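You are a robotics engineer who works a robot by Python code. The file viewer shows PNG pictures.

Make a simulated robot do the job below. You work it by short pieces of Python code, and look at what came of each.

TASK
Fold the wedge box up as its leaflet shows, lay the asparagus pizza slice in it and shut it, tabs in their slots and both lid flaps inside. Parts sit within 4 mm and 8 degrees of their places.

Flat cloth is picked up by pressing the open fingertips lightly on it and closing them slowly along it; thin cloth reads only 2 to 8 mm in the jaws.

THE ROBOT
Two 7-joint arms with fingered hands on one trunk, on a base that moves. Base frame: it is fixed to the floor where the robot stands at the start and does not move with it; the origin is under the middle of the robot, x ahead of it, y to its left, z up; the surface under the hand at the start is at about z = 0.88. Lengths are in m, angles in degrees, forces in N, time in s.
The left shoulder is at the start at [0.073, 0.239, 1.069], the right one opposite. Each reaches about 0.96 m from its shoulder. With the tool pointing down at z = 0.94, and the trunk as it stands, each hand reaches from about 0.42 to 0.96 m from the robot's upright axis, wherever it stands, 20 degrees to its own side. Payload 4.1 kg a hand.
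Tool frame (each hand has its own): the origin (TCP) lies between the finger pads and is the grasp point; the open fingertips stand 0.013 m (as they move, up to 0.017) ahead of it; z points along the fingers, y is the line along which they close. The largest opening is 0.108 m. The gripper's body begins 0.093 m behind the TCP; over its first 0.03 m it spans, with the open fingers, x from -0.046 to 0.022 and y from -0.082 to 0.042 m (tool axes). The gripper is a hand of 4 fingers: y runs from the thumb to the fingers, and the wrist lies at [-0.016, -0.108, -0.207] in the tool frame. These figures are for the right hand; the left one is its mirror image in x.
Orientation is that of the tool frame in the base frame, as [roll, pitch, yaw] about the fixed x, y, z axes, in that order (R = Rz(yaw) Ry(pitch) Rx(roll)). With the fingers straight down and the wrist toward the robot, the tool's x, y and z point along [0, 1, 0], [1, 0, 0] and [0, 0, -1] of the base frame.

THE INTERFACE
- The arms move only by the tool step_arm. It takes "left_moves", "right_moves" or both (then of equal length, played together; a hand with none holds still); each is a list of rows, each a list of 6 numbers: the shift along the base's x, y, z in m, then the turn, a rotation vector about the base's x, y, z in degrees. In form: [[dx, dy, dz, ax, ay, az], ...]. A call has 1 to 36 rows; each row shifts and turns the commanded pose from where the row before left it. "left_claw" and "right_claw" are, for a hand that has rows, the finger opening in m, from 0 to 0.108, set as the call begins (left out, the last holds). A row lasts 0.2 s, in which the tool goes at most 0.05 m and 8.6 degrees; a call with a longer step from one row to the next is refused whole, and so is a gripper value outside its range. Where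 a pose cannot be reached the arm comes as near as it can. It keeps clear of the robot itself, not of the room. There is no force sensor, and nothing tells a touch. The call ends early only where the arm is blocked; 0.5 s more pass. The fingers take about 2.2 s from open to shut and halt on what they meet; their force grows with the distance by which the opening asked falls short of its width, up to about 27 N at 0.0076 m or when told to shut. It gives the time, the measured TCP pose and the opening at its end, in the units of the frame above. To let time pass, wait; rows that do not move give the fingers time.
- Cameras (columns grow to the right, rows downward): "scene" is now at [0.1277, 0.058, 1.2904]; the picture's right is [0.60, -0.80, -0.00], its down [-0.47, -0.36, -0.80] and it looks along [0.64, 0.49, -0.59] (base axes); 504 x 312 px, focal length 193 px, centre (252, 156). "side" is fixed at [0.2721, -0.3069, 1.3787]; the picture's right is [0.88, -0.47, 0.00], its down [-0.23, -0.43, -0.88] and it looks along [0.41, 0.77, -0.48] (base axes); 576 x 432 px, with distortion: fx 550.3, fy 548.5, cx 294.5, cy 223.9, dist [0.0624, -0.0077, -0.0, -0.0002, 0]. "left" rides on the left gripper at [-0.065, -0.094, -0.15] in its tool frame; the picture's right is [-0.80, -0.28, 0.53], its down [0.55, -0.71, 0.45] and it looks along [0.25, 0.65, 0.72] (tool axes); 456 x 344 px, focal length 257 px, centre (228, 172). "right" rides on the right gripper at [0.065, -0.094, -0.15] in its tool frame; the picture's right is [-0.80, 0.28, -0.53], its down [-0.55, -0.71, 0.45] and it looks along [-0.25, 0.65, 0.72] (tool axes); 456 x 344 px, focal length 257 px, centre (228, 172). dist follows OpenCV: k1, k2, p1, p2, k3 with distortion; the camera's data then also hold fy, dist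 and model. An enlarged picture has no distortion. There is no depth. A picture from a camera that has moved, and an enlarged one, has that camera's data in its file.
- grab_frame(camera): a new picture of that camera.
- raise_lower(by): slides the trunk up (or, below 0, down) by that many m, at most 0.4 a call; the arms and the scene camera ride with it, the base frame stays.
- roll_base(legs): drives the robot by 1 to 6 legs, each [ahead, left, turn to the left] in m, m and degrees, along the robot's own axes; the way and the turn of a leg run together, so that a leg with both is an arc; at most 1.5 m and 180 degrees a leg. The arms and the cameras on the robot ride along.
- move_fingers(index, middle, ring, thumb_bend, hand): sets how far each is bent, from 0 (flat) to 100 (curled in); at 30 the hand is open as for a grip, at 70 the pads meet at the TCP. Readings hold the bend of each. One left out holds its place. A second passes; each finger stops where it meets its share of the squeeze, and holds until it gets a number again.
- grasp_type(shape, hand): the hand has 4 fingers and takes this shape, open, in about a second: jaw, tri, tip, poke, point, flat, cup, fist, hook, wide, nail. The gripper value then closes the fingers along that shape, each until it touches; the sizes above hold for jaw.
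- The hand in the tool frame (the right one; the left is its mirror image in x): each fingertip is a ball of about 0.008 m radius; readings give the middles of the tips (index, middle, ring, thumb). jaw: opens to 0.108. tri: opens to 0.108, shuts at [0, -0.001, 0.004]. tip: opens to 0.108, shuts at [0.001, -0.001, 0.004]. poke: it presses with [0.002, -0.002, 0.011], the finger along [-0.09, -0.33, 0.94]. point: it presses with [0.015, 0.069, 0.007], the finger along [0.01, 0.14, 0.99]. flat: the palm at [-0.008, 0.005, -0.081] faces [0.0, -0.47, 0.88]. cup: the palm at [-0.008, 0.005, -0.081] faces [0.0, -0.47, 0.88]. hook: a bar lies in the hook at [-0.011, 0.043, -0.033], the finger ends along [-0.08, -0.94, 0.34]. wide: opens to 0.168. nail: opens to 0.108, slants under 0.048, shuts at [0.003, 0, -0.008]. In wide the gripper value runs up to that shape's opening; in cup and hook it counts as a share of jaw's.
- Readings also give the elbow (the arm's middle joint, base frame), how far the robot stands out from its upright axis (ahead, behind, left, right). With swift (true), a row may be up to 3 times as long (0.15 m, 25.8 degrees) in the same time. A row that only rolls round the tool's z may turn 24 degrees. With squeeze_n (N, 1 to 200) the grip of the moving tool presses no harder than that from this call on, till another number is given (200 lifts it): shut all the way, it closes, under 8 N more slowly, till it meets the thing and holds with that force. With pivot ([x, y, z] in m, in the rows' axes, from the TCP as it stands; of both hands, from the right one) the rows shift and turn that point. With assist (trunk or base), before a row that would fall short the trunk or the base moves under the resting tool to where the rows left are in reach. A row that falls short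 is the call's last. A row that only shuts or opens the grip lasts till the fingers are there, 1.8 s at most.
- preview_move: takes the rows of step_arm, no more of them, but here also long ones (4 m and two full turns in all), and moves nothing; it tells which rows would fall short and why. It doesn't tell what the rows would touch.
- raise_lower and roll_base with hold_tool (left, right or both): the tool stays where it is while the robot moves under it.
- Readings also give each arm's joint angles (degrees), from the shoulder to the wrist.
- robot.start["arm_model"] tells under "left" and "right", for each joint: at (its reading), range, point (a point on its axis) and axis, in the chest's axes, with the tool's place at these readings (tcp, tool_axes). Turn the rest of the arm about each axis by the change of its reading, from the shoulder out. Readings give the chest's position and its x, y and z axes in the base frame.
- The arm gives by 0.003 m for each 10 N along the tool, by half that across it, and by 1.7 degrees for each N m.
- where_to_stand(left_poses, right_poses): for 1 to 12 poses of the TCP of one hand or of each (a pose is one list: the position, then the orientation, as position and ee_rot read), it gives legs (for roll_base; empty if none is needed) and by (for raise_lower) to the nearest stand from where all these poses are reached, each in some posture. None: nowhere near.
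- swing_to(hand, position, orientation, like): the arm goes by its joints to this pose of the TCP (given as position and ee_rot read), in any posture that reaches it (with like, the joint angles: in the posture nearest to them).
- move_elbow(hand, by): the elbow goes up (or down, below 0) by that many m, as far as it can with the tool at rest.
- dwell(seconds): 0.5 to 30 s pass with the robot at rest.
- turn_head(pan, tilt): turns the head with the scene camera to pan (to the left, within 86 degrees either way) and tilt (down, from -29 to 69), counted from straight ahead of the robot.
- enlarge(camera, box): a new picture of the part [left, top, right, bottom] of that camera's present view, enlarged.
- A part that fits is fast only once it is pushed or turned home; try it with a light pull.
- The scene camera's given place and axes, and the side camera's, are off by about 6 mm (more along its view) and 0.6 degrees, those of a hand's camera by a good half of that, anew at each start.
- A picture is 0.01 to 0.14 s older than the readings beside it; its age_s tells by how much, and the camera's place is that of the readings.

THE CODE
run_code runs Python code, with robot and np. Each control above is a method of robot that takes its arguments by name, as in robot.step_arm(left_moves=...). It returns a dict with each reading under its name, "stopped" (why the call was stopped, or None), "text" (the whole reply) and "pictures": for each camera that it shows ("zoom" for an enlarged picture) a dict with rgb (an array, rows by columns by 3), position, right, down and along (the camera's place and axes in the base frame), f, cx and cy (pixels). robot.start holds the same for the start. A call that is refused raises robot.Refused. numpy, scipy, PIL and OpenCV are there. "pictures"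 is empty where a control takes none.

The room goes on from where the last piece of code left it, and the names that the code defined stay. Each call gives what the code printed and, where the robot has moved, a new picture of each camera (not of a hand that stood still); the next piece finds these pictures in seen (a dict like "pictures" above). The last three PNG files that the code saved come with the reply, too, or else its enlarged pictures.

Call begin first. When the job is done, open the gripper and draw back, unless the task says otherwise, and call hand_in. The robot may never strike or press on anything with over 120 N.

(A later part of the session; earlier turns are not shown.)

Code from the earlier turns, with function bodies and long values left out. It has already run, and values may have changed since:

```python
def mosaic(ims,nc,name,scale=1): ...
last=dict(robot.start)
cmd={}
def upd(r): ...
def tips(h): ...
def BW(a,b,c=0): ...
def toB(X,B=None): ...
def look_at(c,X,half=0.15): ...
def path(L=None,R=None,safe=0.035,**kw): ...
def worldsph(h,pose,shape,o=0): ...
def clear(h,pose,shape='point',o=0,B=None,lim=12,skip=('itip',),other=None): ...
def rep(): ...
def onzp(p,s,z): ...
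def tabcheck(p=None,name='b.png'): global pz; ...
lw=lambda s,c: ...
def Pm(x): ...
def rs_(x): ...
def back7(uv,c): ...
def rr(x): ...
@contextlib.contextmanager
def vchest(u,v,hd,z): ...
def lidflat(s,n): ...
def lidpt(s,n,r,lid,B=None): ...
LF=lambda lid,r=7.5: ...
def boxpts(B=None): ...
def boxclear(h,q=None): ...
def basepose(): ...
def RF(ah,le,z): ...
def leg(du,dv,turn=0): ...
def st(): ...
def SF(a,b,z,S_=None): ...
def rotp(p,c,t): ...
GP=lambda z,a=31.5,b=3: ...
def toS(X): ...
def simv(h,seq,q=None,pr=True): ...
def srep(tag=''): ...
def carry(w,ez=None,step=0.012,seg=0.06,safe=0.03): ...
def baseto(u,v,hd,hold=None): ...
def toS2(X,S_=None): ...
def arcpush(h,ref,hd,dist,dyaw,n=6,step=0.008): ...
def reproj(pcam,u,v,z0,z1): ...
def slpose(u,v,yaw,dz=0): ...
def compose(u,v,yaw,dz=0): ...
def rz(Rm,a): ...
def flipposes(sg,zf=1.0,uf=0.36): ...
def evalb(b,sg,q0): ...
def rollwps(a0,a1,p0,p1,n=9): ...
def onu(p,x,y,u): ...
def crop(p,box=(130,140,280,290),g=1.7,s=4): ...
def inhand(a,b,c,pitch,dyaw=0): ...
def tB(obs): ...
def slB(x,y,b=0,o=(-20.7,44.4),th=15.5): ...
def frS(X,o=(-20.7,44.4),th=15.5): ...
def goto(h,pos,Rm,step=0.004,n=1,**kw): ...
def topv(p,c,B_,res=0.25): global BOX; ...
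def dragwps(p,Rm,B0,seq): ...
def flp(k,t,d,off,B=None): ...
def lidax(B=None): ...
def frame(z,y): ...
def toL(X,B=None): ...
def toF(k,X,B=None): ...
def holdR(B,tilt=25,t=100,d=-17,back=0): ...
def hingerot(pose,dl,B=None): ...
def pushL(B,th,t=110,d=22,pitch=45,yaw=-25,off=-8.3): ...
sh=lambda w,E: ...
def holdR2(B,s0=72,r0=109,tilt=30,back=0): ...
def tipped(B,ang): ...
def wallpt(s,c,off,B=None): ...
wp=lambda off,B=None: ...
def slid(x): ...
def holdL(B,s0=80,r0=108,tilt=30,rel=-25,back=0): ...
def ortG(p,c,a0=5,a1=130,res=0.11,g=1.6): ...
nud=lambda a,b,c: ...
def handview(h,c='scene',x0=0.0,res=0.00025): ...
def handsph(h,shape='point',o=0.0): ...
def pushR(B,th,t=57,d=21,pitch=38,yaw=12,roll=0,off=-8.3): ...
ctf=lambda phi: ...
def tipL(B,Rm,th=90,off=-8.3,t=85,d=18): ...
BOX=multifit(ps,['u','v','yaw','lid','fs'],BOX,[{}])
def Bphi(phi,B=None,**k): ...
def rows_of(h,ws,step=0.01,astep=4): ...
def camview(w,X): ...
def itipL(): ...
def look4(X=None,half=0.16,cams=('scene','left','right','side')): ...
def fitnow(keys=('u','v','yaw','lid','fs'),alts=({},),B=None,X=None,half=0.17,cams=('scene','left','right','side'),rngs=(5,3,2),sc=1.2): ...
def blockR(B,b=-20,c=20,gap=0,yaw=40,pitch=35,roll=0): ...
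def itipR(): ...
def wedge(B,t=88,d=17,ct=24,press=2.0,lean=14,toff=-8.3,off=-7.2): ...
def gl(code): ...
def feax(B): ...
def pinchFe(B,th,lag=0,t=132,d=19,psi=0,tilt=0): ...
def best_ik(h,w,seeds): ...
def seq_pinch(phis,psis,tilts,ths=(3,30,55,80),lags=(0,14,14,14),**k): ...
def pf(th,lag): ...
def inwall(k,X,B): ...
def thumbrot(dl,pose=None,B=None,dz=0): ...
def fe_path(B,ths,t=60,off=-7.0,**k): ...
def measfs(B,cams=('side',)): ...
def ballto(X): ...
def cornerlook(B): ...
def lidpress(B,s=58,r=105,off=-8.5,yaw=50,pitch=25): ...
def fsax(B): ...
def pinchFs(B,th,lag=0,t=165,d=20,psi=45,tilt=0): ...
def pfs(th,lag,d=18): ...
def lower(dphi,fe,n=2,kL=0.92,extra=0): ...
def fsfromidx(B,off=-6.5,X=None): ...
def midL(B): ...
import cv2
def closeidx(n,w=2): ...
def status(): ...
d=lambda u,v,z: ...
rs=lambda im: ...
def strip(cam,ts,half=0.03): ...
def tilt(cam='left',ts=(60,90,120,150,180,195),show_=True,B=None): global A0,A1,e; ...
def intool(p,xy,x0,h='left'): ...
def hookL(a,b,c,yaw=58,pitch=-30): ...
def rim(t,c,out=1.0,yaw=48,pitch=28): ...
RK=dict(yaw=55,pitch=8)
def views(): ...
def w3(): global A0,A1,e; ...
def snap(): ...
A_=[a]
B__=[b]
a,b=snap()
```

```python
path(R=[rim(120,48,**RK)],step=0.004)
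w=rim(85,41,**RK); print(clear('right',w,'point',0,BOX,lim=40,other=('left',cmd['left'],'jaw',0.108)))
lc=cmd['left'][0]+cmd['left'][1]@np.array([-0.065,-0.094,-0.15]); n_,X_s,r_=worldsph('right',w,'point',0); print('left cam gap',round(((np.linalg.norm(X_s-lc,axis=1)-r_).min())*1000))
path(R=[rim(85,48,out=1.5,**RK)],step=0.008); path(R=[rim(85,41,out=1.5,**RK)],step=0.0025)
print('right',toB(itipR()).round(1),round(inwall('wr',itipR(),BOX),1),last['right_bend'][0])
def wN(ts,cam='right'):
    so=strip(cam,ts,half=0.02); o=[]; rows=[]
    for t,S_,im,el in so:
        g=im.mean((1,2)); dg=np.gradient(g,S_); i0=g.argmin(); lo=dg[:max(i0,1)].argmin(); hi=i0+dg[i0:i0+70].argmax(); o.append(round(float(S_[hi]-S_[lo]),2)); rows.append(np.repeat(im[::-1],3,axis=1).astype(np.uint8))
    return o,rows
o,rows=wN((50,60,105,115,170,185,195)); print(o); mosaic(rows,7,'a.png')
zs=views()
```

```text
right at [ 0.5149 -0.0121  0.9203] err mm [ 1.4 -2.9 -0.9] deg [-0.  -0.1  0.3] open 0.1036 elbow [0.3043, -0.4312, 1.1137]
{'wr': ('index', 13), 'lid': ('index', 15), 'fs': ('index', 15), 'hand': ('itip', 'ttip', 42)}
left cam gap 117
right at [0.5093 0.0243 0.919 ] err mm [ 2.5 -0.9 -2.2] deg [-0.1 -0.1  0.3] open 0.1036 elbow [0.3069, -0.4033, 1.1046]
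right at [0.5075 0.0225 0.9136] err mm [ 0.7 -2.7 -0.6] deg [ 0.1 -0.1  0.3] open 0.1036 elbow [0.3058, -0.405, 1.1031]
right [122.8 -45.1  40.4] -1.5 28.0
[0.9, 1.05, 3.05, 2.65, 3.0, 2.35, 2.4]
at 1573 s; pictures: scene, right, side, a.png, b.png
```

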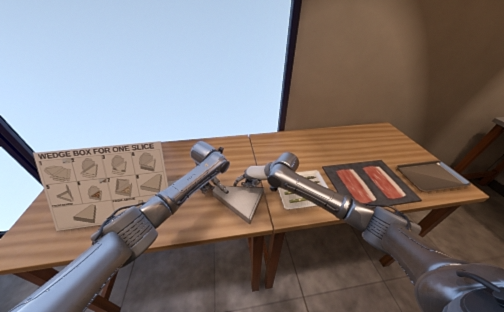

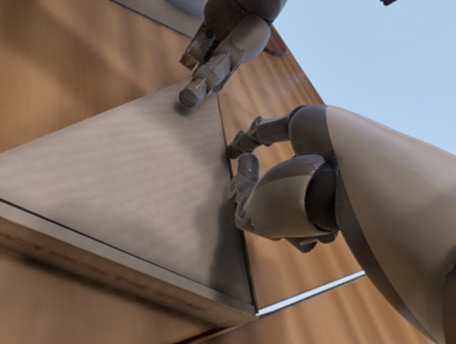

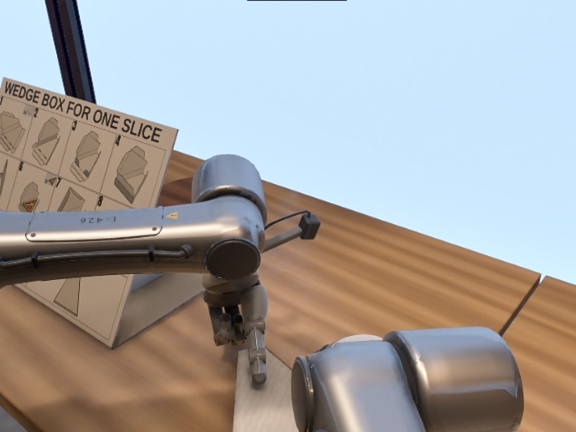

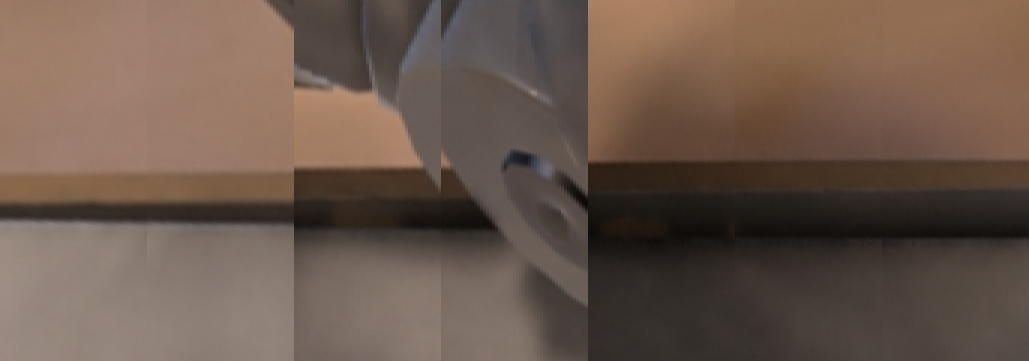

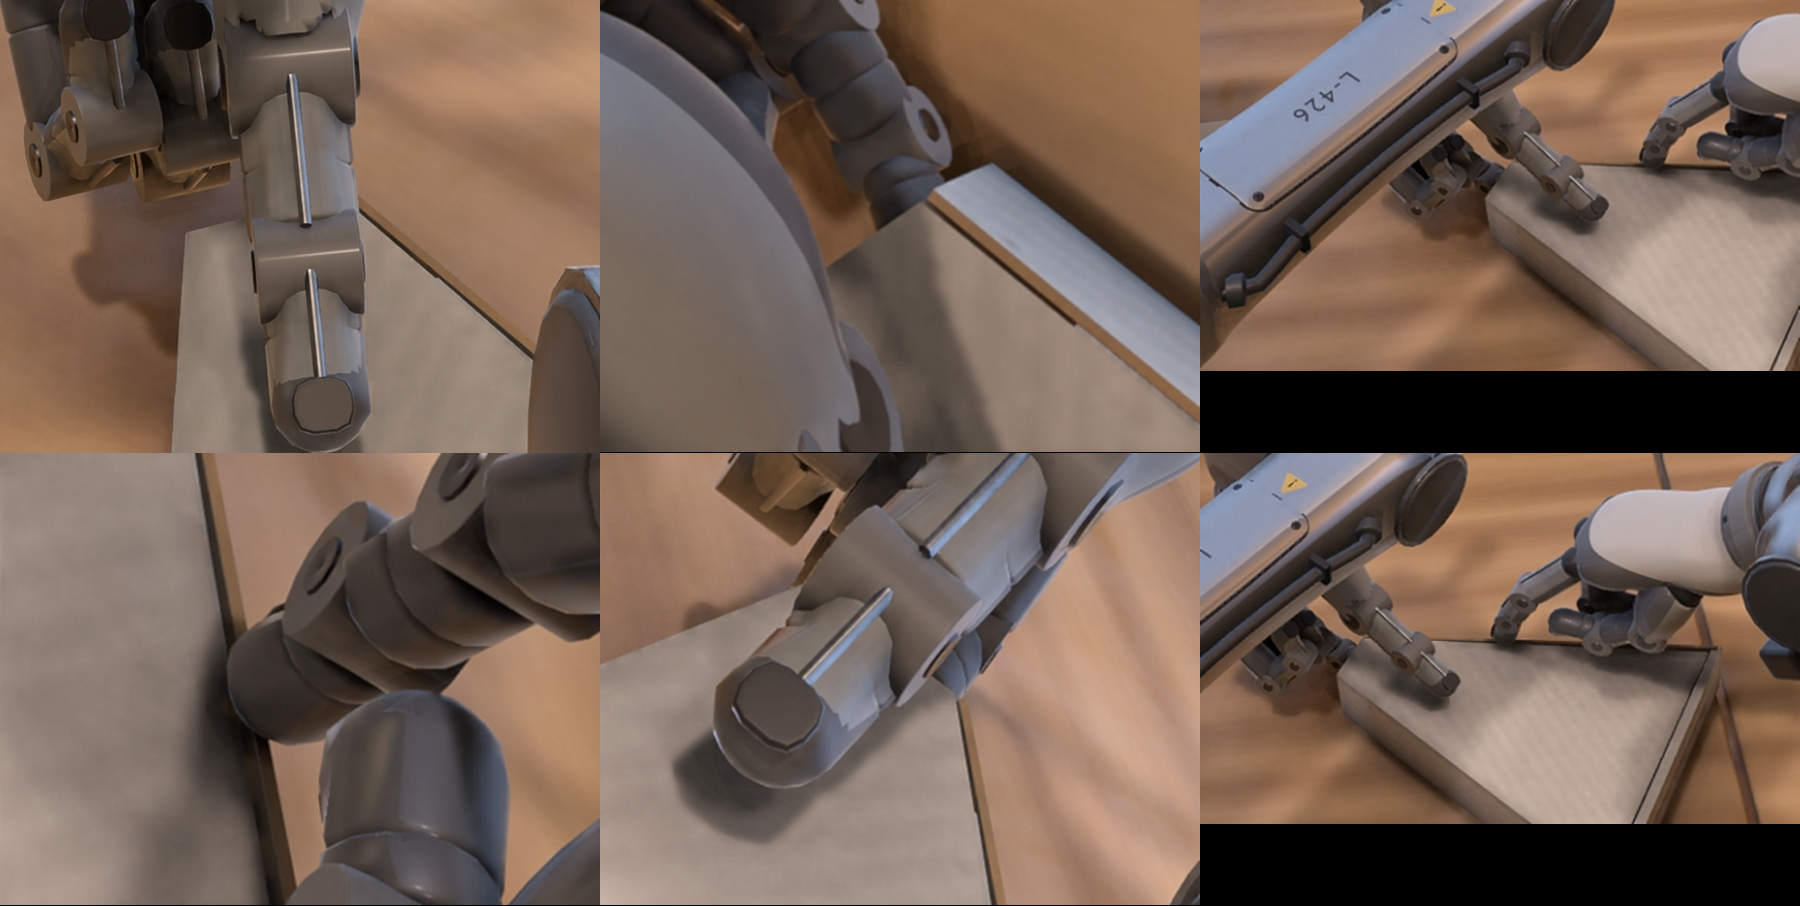

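```python
path(R=[rim(85,39.3,out=1.5,**RK)],step=0.001)
RW_=[]; B__=[]
for c in (28,30,31.5,33):
    path(L=[hookL(198.5,-6.5,c)],step=0.0015)
    o,rows=wN((55,185,195)); RW_.append(rows[-1]); print(c,'ball',toB(tips('left')[0]).round(1),last['left_bend'][0],o,'right',toB(itipR()).round(1),last['right_bend'][0])
    B__.append(rs(look_at('scene',BW(100,0,25),0.12)['rgb']))
    if o[0]<0.6 or o[2]<1.3: break
mosaic(RW_,len(RW_),'a.png'); mosaic(B__,2,'b.png')
```

```text
right at [0.508  0.0232 0.9129] err mm [ 1.2 -2.   0.4] deg [ 0.3 -0.1  0.3] open 0.1036 elbow [0.3043, -0.4009, 1.1036]
left at [0.4737 0.1748 0.8926] err mm [ 0.9 -0.8 -1.3] deg [ 0.3  0.1 -0.2] open 0.0587 elbow [0.1136, 0.2175, 1.1439]
28 ball [198.2  -7.7  27.8] 79.0 [0.95, 2.25, 2.3] right [123.7 -45.9  40.3] 27.0
left at [0.4738 0.1766 0.8943] err mm [ 1.   1.  -1.6] deg [ 0.3  0.1 -0.2] open 0.0559 elbow [0.1142, 0.2161, 1.1496]
30 ball [197.4  -6.8  29.6] 79.0 [0.85, 3.65, 3.65] right [123.3 -46.5  42. ] 28.0
left at [0.4733 0.1773 0.8962] err mm [ 0.5  1.7 -1.2] deg [ 0.3  0.1 -0.1] open 0.0559 elbow [0.1121, 0.2159, 1.1461]
31.5 ball [197.4  -5.3  29.2] 79.0 [0.85, 3.65, 3.65] right [124.4 -46.9  40.7] 28.0
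left at [0.4728 0.176  0.8989] err mm [-0.   0.4  0. ] deg [ 0.3  0.1 -0.2] open 0.0618 elbow [0.1121, 0.2159, 1.1461]
33 ball [200.6  -6.9  30.5] 78.0 [0.9, 3.7, 3.7] right [124.3 -47.9  40.9] 27.0
at 1578 s; pictures: scene, right, left, side, a.png, b.png
```

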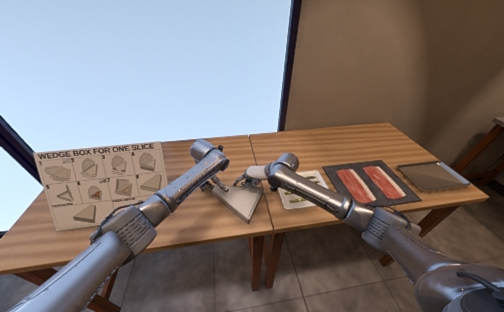

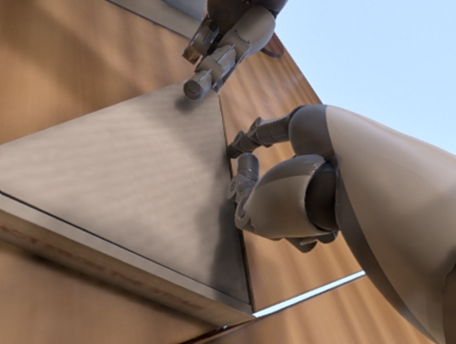

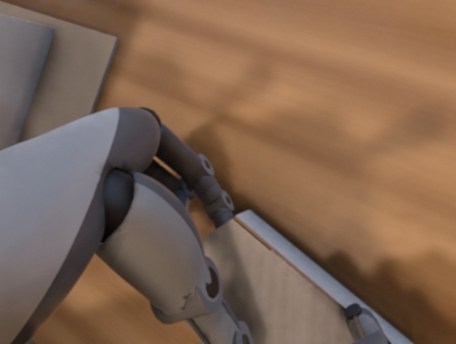

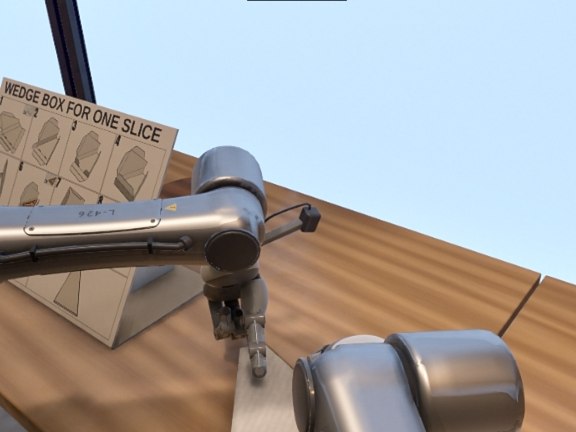

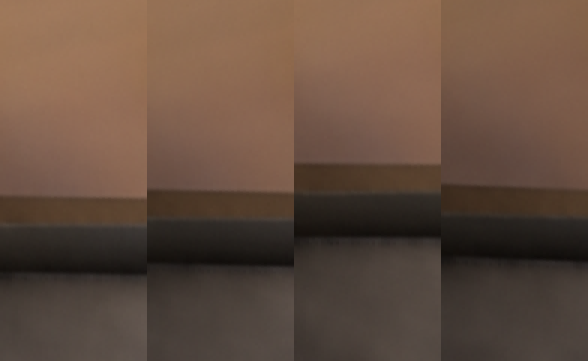

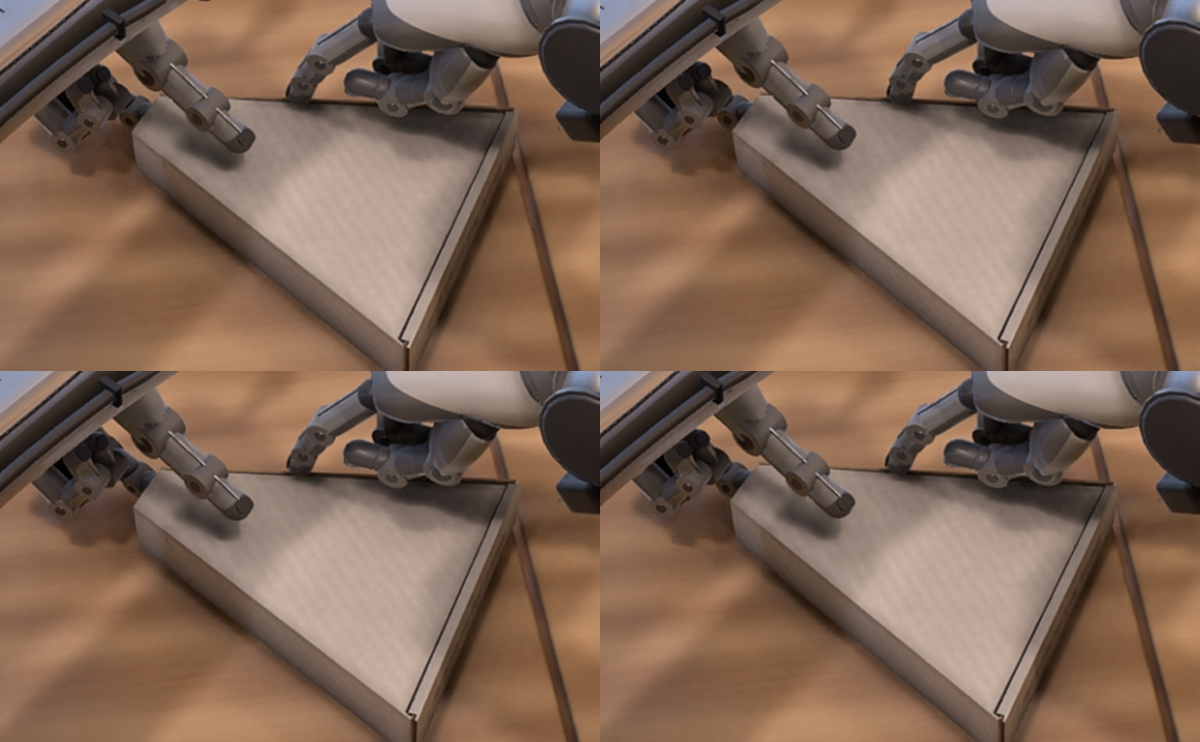

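```python
path(L=[hookL(198.5,-6.5,25)],R=[rim(85,40.5,out=1.0,**RK)],step=0.002)
upd(robot.dwell(seconds=0.5))
def wN(ts,cam='right'):
    so=strip(cam,ts,half=0.02); o=[]; rows=[]
    for t,S_,im,el in so:
        g=im.mean((1,2)); rb=(im[...,0]-im[...,2]).mean(1)/(g+5); dg=np.gradient(g,S_); i0=g.argmin(); lo=dg[:max(i0,1)].argmin(); hi=i0+np.gradient(rb)[i0:i0+60].argmax()
        o.append(round(float(S_[hi]-S_[lo]),2)); rows.append(np.repeat(im[::-1],3,axis=1).astype(np.uint8))
    return o,rows
o,rows=wN((55,185,195)); print(o)
z0=look_at('left',BW(200,-4,32),0.03)
path(L=[hookL(199,-9.5,25.5)],step=0.0015)
print('ball',toB(tips('left')[0]).round(1),last['left_bend'][0],'right',toB(itipR()).round(1),last['right_bend'][0])
z1=look_at('left',BW(200,-4,32),0.03)
mosaic([rs(z0['rgb']),rs(z1['rgb']),rs(look_at('scene',BW(100,0,25),0.12)['rgb'])],3,'b.png'); mosaic(rows,3,'a.png')
```

```text
left at [0.4741 0.1765 0.8911] err mm [1.3 0.9 0.2] deg [ 0.3  0.1 -0.1] open 0.0614 elbow [0.1137, 0.2127, 1.1442]
right at [0.5083 0.024  0.9126] err mm [ 2.  -1.1 -1.1] deg [0.4 0.  0.2] open 0.0001 elbow [0.3055, -0.4038, 1.1048]
[0.6, 2.15, 2.15]
left at [0.4761 0.1763 0.8904] err mm [ 0.2  0.6 -1. ] deg [ 0.3  0.1 -0.1] open 0.0578 elbow [0.118, 0.2122, 1.1487]
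ball [198.6  -8.7  24.6] 79.0 right [124.3 -46.4  40.1] 28.0
at 1581 s; pictures: scene, left, side, b.png, a.png
```

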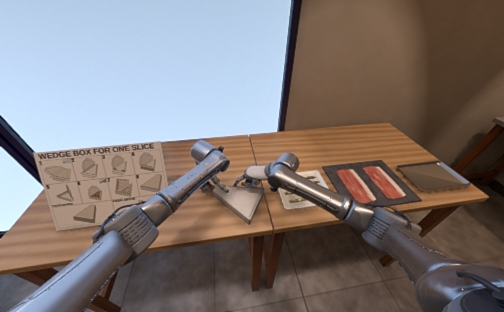

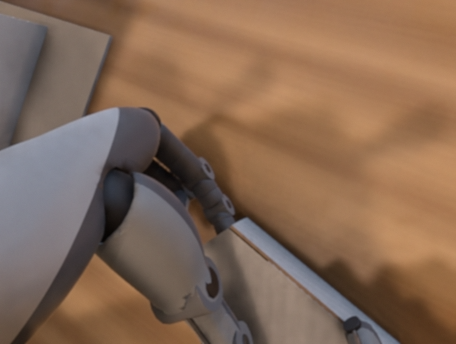

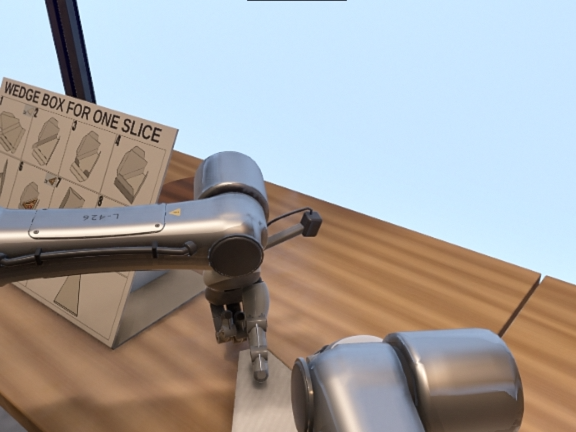

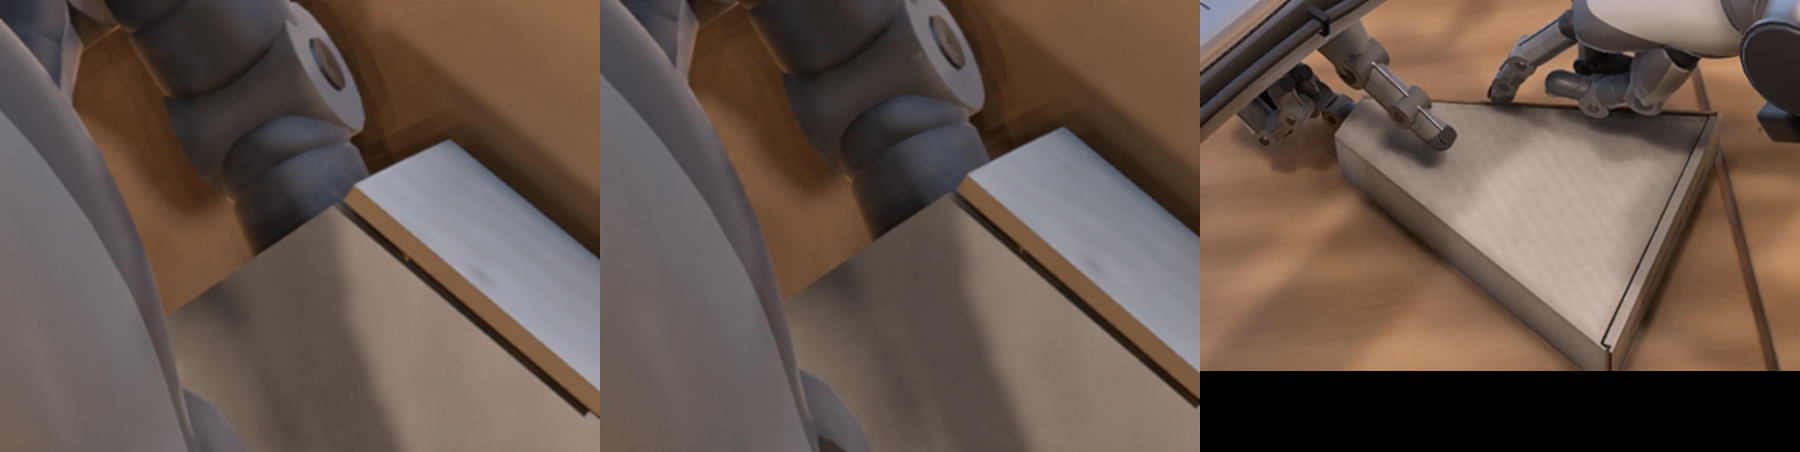

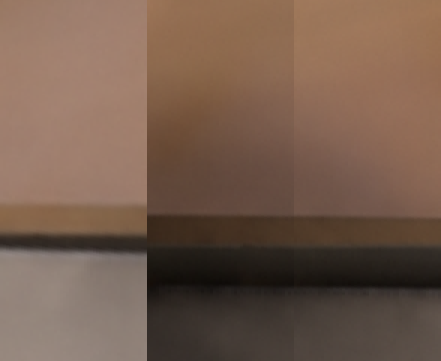

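```python
path(R=[rim(85,38.8,out=1.0,**RK),rim(85,38.5,out=-0.5,**RK)],step=0.0012)
RW_=[]; B__=[]
for c in (28,30,31.5,33):
    path(L=[hookL(199,-9.5,c)],step=0.0015)
    o,rows=wN((55,185,195)); RW_.append(rows[-1]); print(c,'ball',toB(tips('left')[0]).round(1),last['left_bend'][0],o,'right',toB(itipR()).round(1),last['right_bend'][0])
    B__.append(rs(look_at('scene',BW(100,0,25),0.12)['rgb']))
    if o[2]<1.2: break
path(L=[hookL(199,-9.0,25)],R=[rim(85,40.8,out=0.5,**RK)],step=0.002)
o,rows=wN((55,185,195)); RW_.append(rows[-1]); print('eased',o); B__.append(rs(look_at('scene',BW(100,0,25),0.12)['rgb']))
mosaic(RW_,len(RW_),'a.png'); mosaic(B__,3,'b.png')
```

```text
right at [0.5074 0.0237 0.9127] err mm [ 2.5 -1.1  1. ] deg [0.5 0.1 0.2] open 0.0001 elbow [0.3056, -0.4049, 1.1025]
left at [0.4758 0.1745 0.8936] err mm [-0.1 -1.2 -0.3] deg [ 0.3  0.1 -0.1] open 0.0594 elbow [0.1186, 0.2143, 1.149]
28 ball [199.2  -9.2  27.1] 79.0 [0.5, 2.15, 2.2] right [122.8 -45.7  40.7] 28.0
left at [0.4776 0.1747 0.8963] err mm [ 1.7 -1.   0.4] deg [ 0.3  0.1 -0.2] open 0.0607 elbow [0.1186, 0.2143, 1.149]
30 ball [199.3 -10.8  27.7] 78.0 [0.4, 2.15, 2.2] right [122.8 -44.6  40.7] 27.0
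left at [0.4755 0.176  0.8959] err mm [-0.4  0.3 -1.5] deg [ 0.3  0.1 -0. ] open 0.0555 elbow [0.1178, 0.216, 1.1487]
31.5 ball [196.3  -8.4  30.2] 79.0 [0.4, 2.1, 2.05] right [123.5 -44.   41.9] 28.0
left at [0.4757 0.1757 0.8978] err mm [-0.2 -0.  -1.1] deg [ 0.3  0.1 -0.1] open 0.0597 elbow [0.1178, 0.216, 1.1487]
33 ball [200.4  -8.2  31.7] 79.0 [0.4, 1.9, 2.05] right [124.8 -44.1  42.4] 27.0
left at [0.476  0.1766 0.8893] err mm [ 0.6  0.8 -1.6] deg [ 0.3  0.1 -0.1] open 0.0533 elbow [0.1183, 0.2132, 1.1461]
right at [0.506  0.024  0.9141] err mm [ 0.2 -1.   0.1] deg [ 0.4 -0.1  0.3] open 0.1036 elbow [0.3053, -0.4048, 1.1058]
eased [0.3, 1.9, 1.9]
at 1587 s; pictures: scene, right, left, side, a.png, b.png
```

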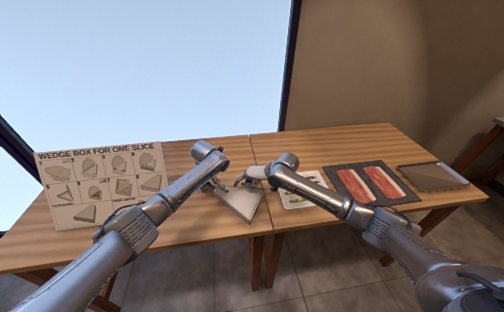

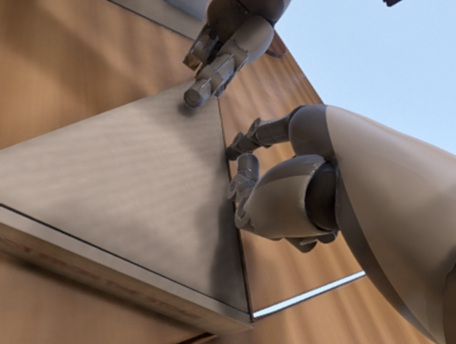

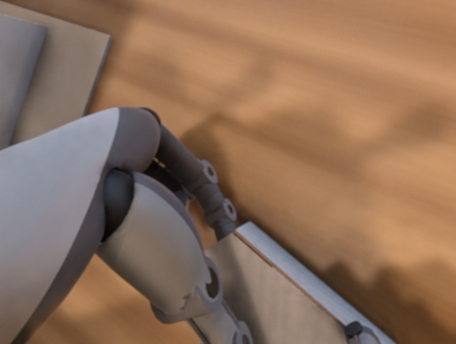

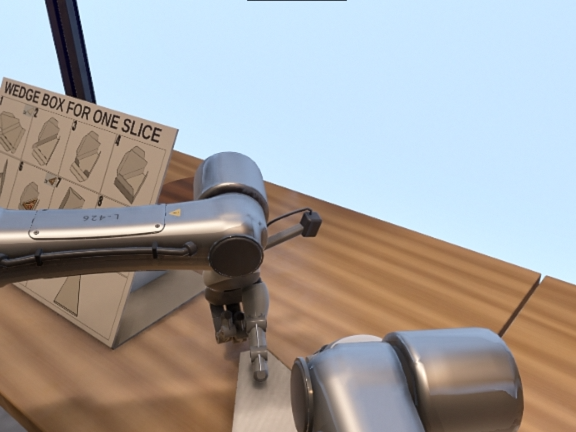

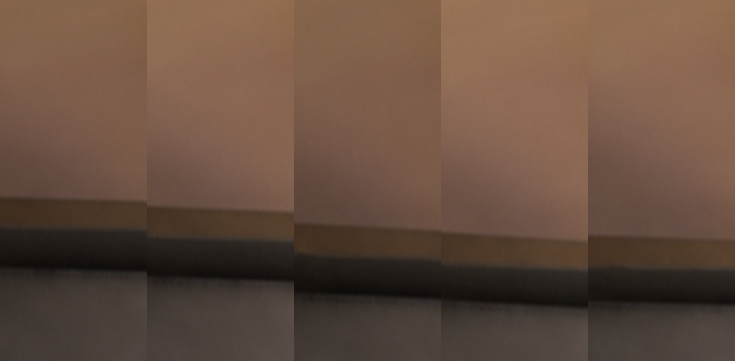

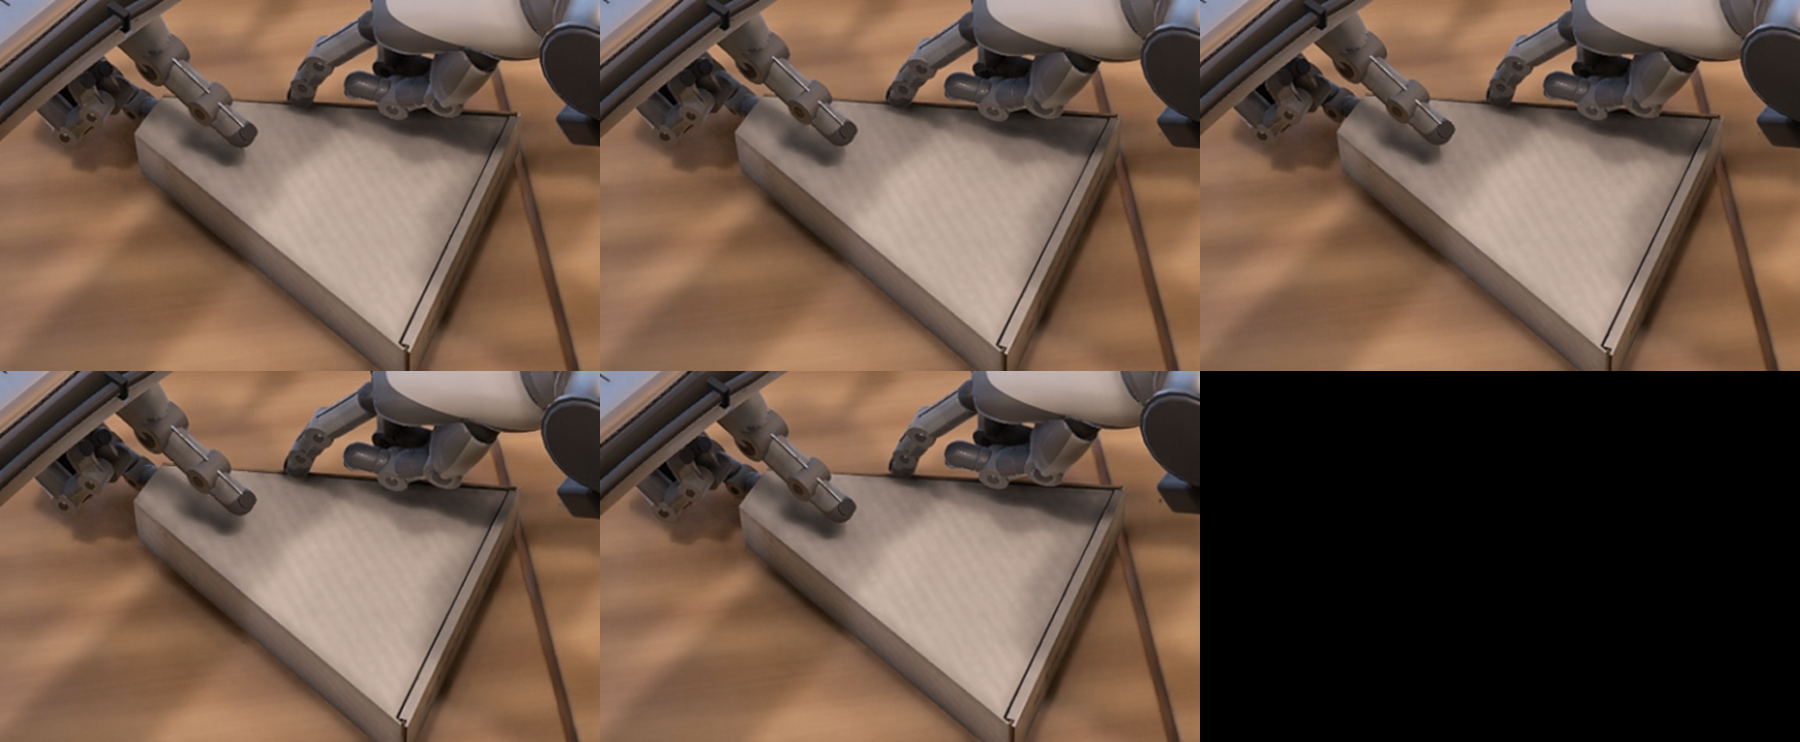

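```python
path(R=[rim(85,47,out=0.5,**RK)],step=0.003)
upd(robot.dwell(seconds=0.5))
B=fitnow(keys=('u','v','yaw'),X=BW(90,0,30))
BOX.update({k:B[k] for k in('u','v','yaw')})
A0=BW(2,-86.7,36.4); A1=BW(203.7,-16,36.4); e=(A0-A1)/np.linalg.norm(A0-A1)
def wG(ts,cam='right'):
    """strip width from the colour of the rim (brown) and the dark foot of the strip"""
    so=strip(cam,ts,half=0.02); o=[]; rows=[]
    for t,S_,im,el in so:
        g=im.mean((1,2)); R_=im[...,0].mean(1); i0=g.argmin(); lo=np.gradient(g)[:max(i0,1)].argmin(); dr=np.gradient(R_-im[...,2].mean(1)*0.8)[i0:i0+55]
        pk=[i for i in range(1,len(dr)-1) if dr[i]>=dr[i-1] and dr[i]>=dr[i+1] and dr[i]>0.4*dr.max()]
        o.append(round(float(S_[i0+pk[0]]-S_[lo]),2) if pk else np.nan); rows.append(np.repeat(im[::-1],3,axis=1).astype(np.uint8))
    return o,rows
o,rows=wG((50,60,70,175,185,195)); print(o); mosaic([cv2.resize(r,None,fx=1.5,fy=1.5) for r in rows],6,'b.png')
print('ball',toB(tips('left')[0]).round(1),'right',toB(itipR()).round(1))
```

```text
right at [0.5068 0.024  0.9192] err mm [ 1. -1. -1.] deg [ 0.1 -0.   0.3] open 0.1036 elbow [0.308, -0.4049, 1.1053]
{'u': 0.3997, 'v': -0.195, 'yaw': 59.0} score 160.09
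idx [ 2.5 11.9  7. ] thumb [153.1  19.4  28.5] tips [[-0.0047, -0.012, -0.0124], [0.0103, -0.0819, -0.0083]]
[0.65, 0.75, 0.85, 1.7, 1.75, 1.8]
ball [199.1  -7.9  24.2] right [125.5 -44.4  47.1]
at 1589 s; pictures: scene, right, left, side, a.png, b.png
```

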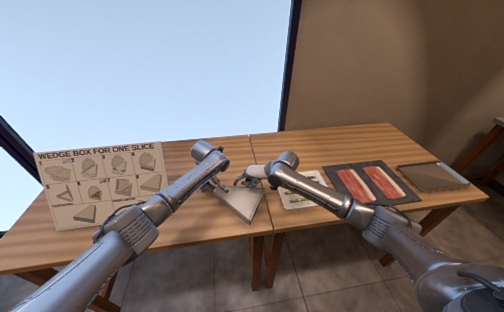

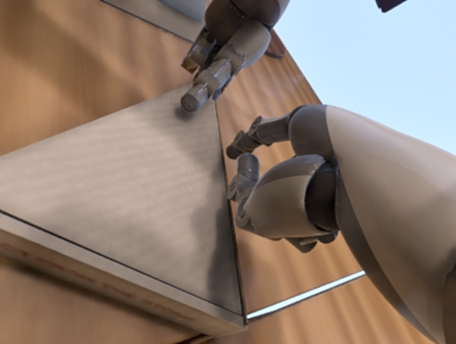

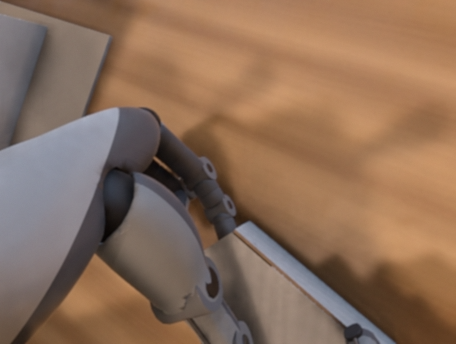

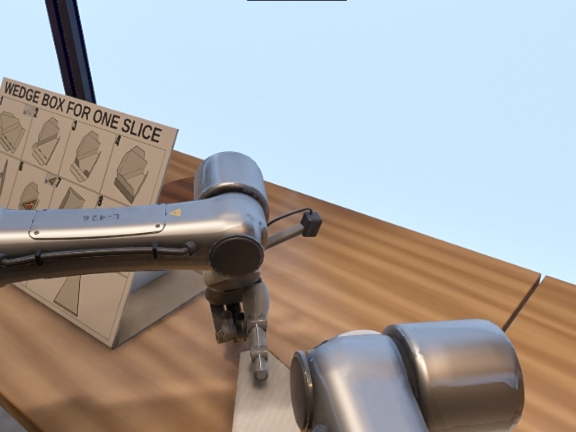

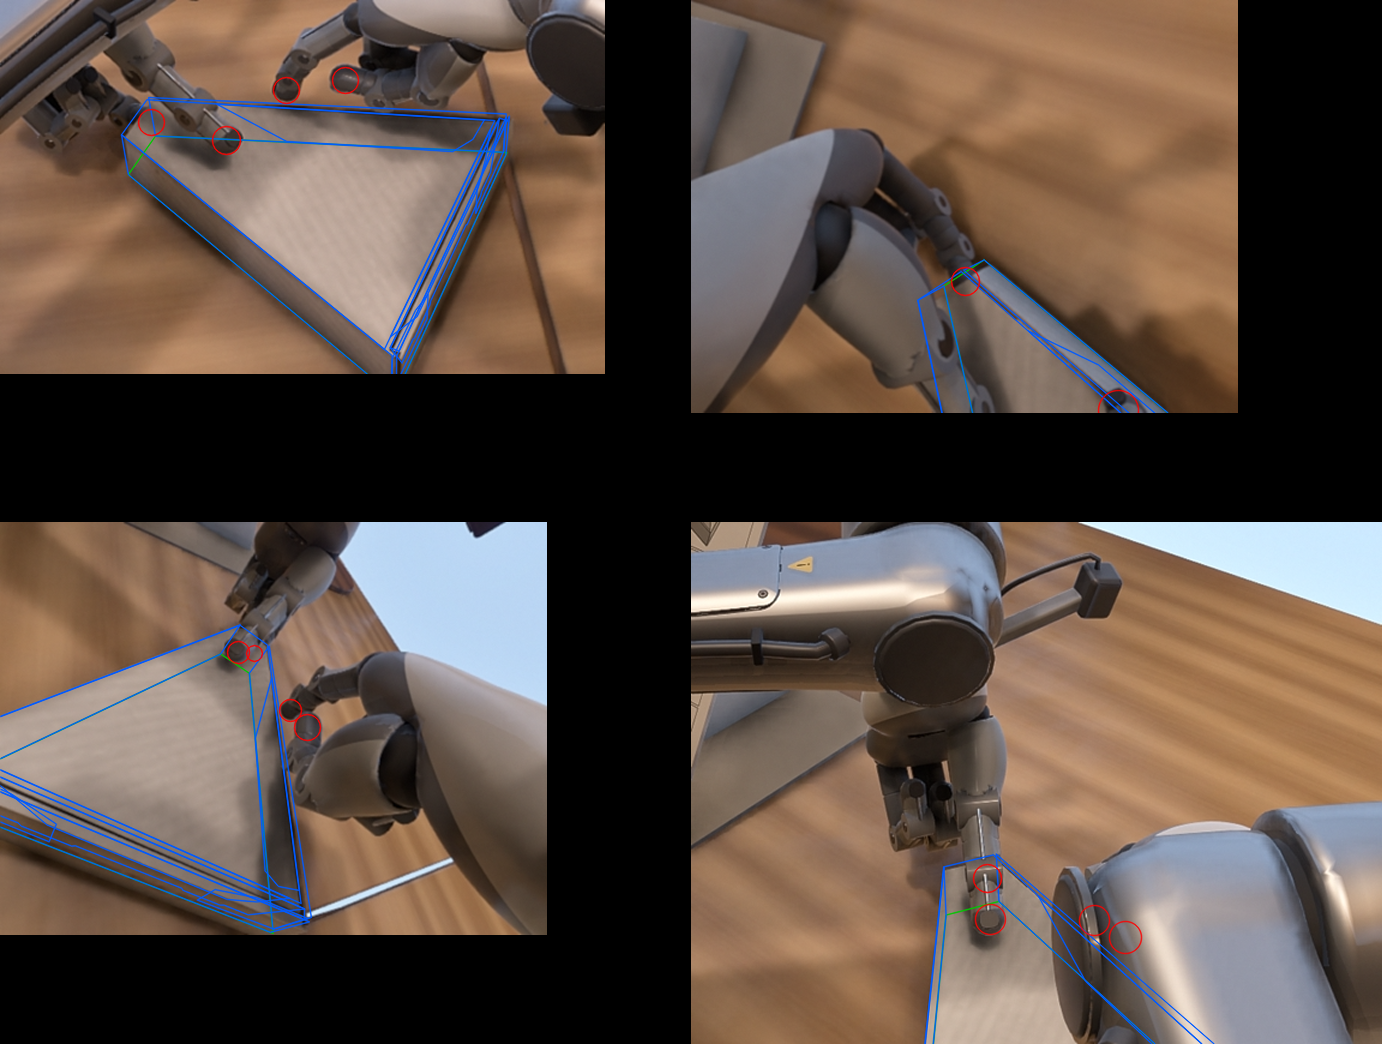

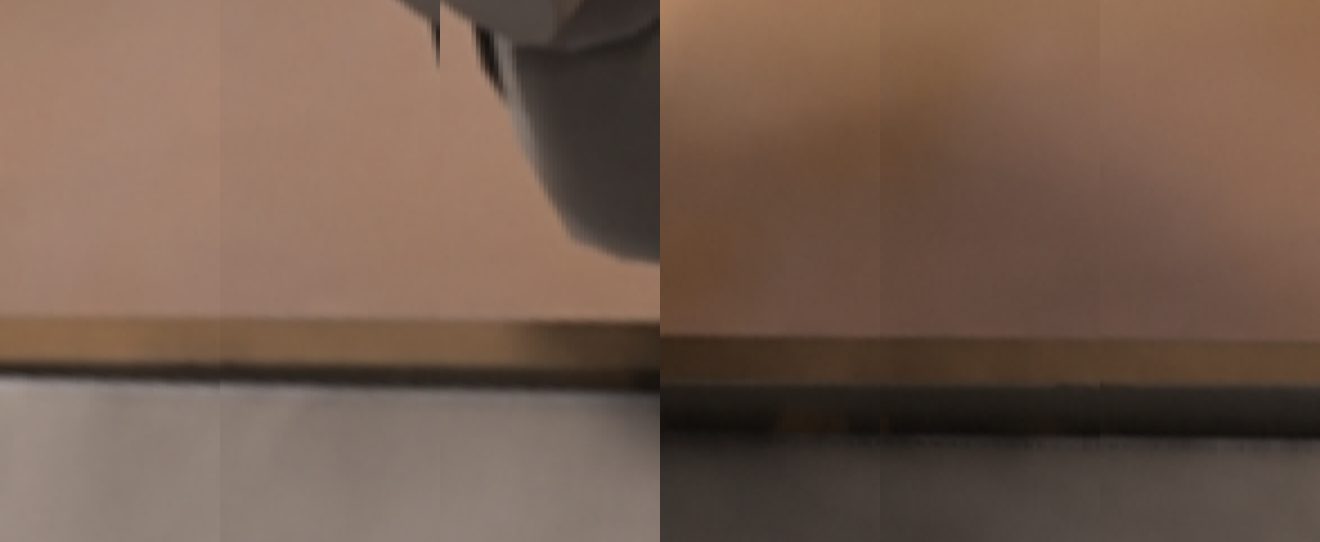

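```python
path(L=[hookL(196.5,-8.8,25)],R=[rim(85,41,out=1.5,**RK)],step=0.002)
path(R=[rim(85,38.8,out=1.5,**RK),rim(85,38.5,out=0.3,**RK)],step=0.0012)
RW_=[]; B__=[]
for c in (30,32,33,33,33):
    path(L=[hookL(196.5,-8.8,c)],step=0.0015)
    o,rows=wG((55,185,195)); RW_.append(rows[-1]); print(c,'ball',toB(tips('left')[0]).round(1),last['left_bend'][0],o,'right',toB(itipR()).round(1),last['right_bend'][0])
    B__.append(rs(look_at('scene',BW(100,0,25),0.12)['rgb']))
    if o[2]<1.0: break
path(L=[hookL(196.5,-8.3,25)],R=[rim(85,40.8,out=1.0,**RK)],step=0.002)
path(R=[rim(85,47,out=1.0,**RK)],step=0.003)
o,rows=wG((50,60,185,195)); RW_.append(rows[-1]); print('eased',o); B__.append(rs(look_at('scene',BW(100,0,25),0.12)['rgb']))
mosaic(RW_,len(RW_),'a.png'); mosaic(B__,3,'b.png')
```

```text
left at [0.4768 0.1719 0.891 ] err mm [ 1.1 -0.   0.1] deg [ 0.3  0.1 -0.2] open 0.0572 elbow [0.118, 0.2098, 1.1451]
right at [0.5082 0.0205 0.9136] err mm [ 1.5 -2.9 -0.6] deg [ 0.2 -0.   0.3] open 0.1036 elbow [0.3091, -0.4047, 1.1039]
right at [0.507  0.0208 0.9129] err mm [ 1.5 -2.4  1.2] deg [ 0.5 -0.1  0.3] open 0.0 elbow [0.3023, -0.4087, 1.1015]
left at [0.4754 0.1709 0.8948] err mm [-0.3 -1.  -1.1] deg [ 0.3  0.1 -0.1] open 0.0576 elbow [0.1169, 0.2127, 1.1474]
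30 ball [195.7  -7.8  29.9] 79.0 [0.7, 1.75, 1.8] right [123.1 -44.1  42.5] 27.0
left at [0.4785 0.1717 0.8969] err mm [ 2.8 -0.2 -1. ] deg [ 0.3  0.1 -0.2] open 0.0602 elbow [0.1151, 0.2136, 1.149]
32 ball [197.3 -11.3  28.1] 78.0 [0.65, 1.65, 1.7] right [122.8 -44.9  41.1] 27.0
left at [0.4761 0.1718 0.8974] err mm [ 0.4 -0.1 -1.5] deg [ 0.3  0.1 -0.1] open 0.0562 elbow [0.1146, 0.2099, 1.1523]
33 ball [193.4  -8.8  32.4] 79.0 [0.6, 1.6, 1.65] right [124.1 -45.   42.1] 28.0
left at [0.4768 0.1717 0.8982] err mm [ 1.1 -0.2 -0.7] deg [ 0.4  0.1 -0.1] open 0.0591 elbow [0.1198, 0.2134, 1.146]
33 ball [196.1  -9.4  32.8] 79.0 [0.55, 1.55, 1.55] right [124.8 -45.3  42.5] 28.0
left at [0.4766 0.1722 0.8982] err mm [ 0.9  0.3 -0.7] deg [ 0.3  0.1 -0.1] open 0.0572 elbow [0.1171, 0.2126, 1.1464]
33 ball [196.8  -8.9  31.5] 79.0 [0.5, 1.5, 1.5] right [123.7 -44.3  41.4] 28.0
left at [0.4754 0.1725 0.8908] err mm [ 0.2  0.5 -0.1] deg [ 0.3  0.1 -0.1] open 0.062 elbow [0.1169, 0.211, 1.146]
right at [0.5073 0.0216 0.9141] err mm [ 1.1 -1.7  0.1] deg [ 0.4 -0.1  0.2] open 0.1036 elbow [0.3053, -0.4066, 1.1018]
right at [0.5084 0.0221 0.9195] err mm [ 2.2 -1.2 -0.7] deg [ 0.1 -0.   0.2] open 0.0 elbow [0.31, -0.4064, 1.1087]
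eased [0.45, 0.55, 1.4, 1.35]
at 1598 s; pictures: scene, right, left, side, a.png, b.png
```

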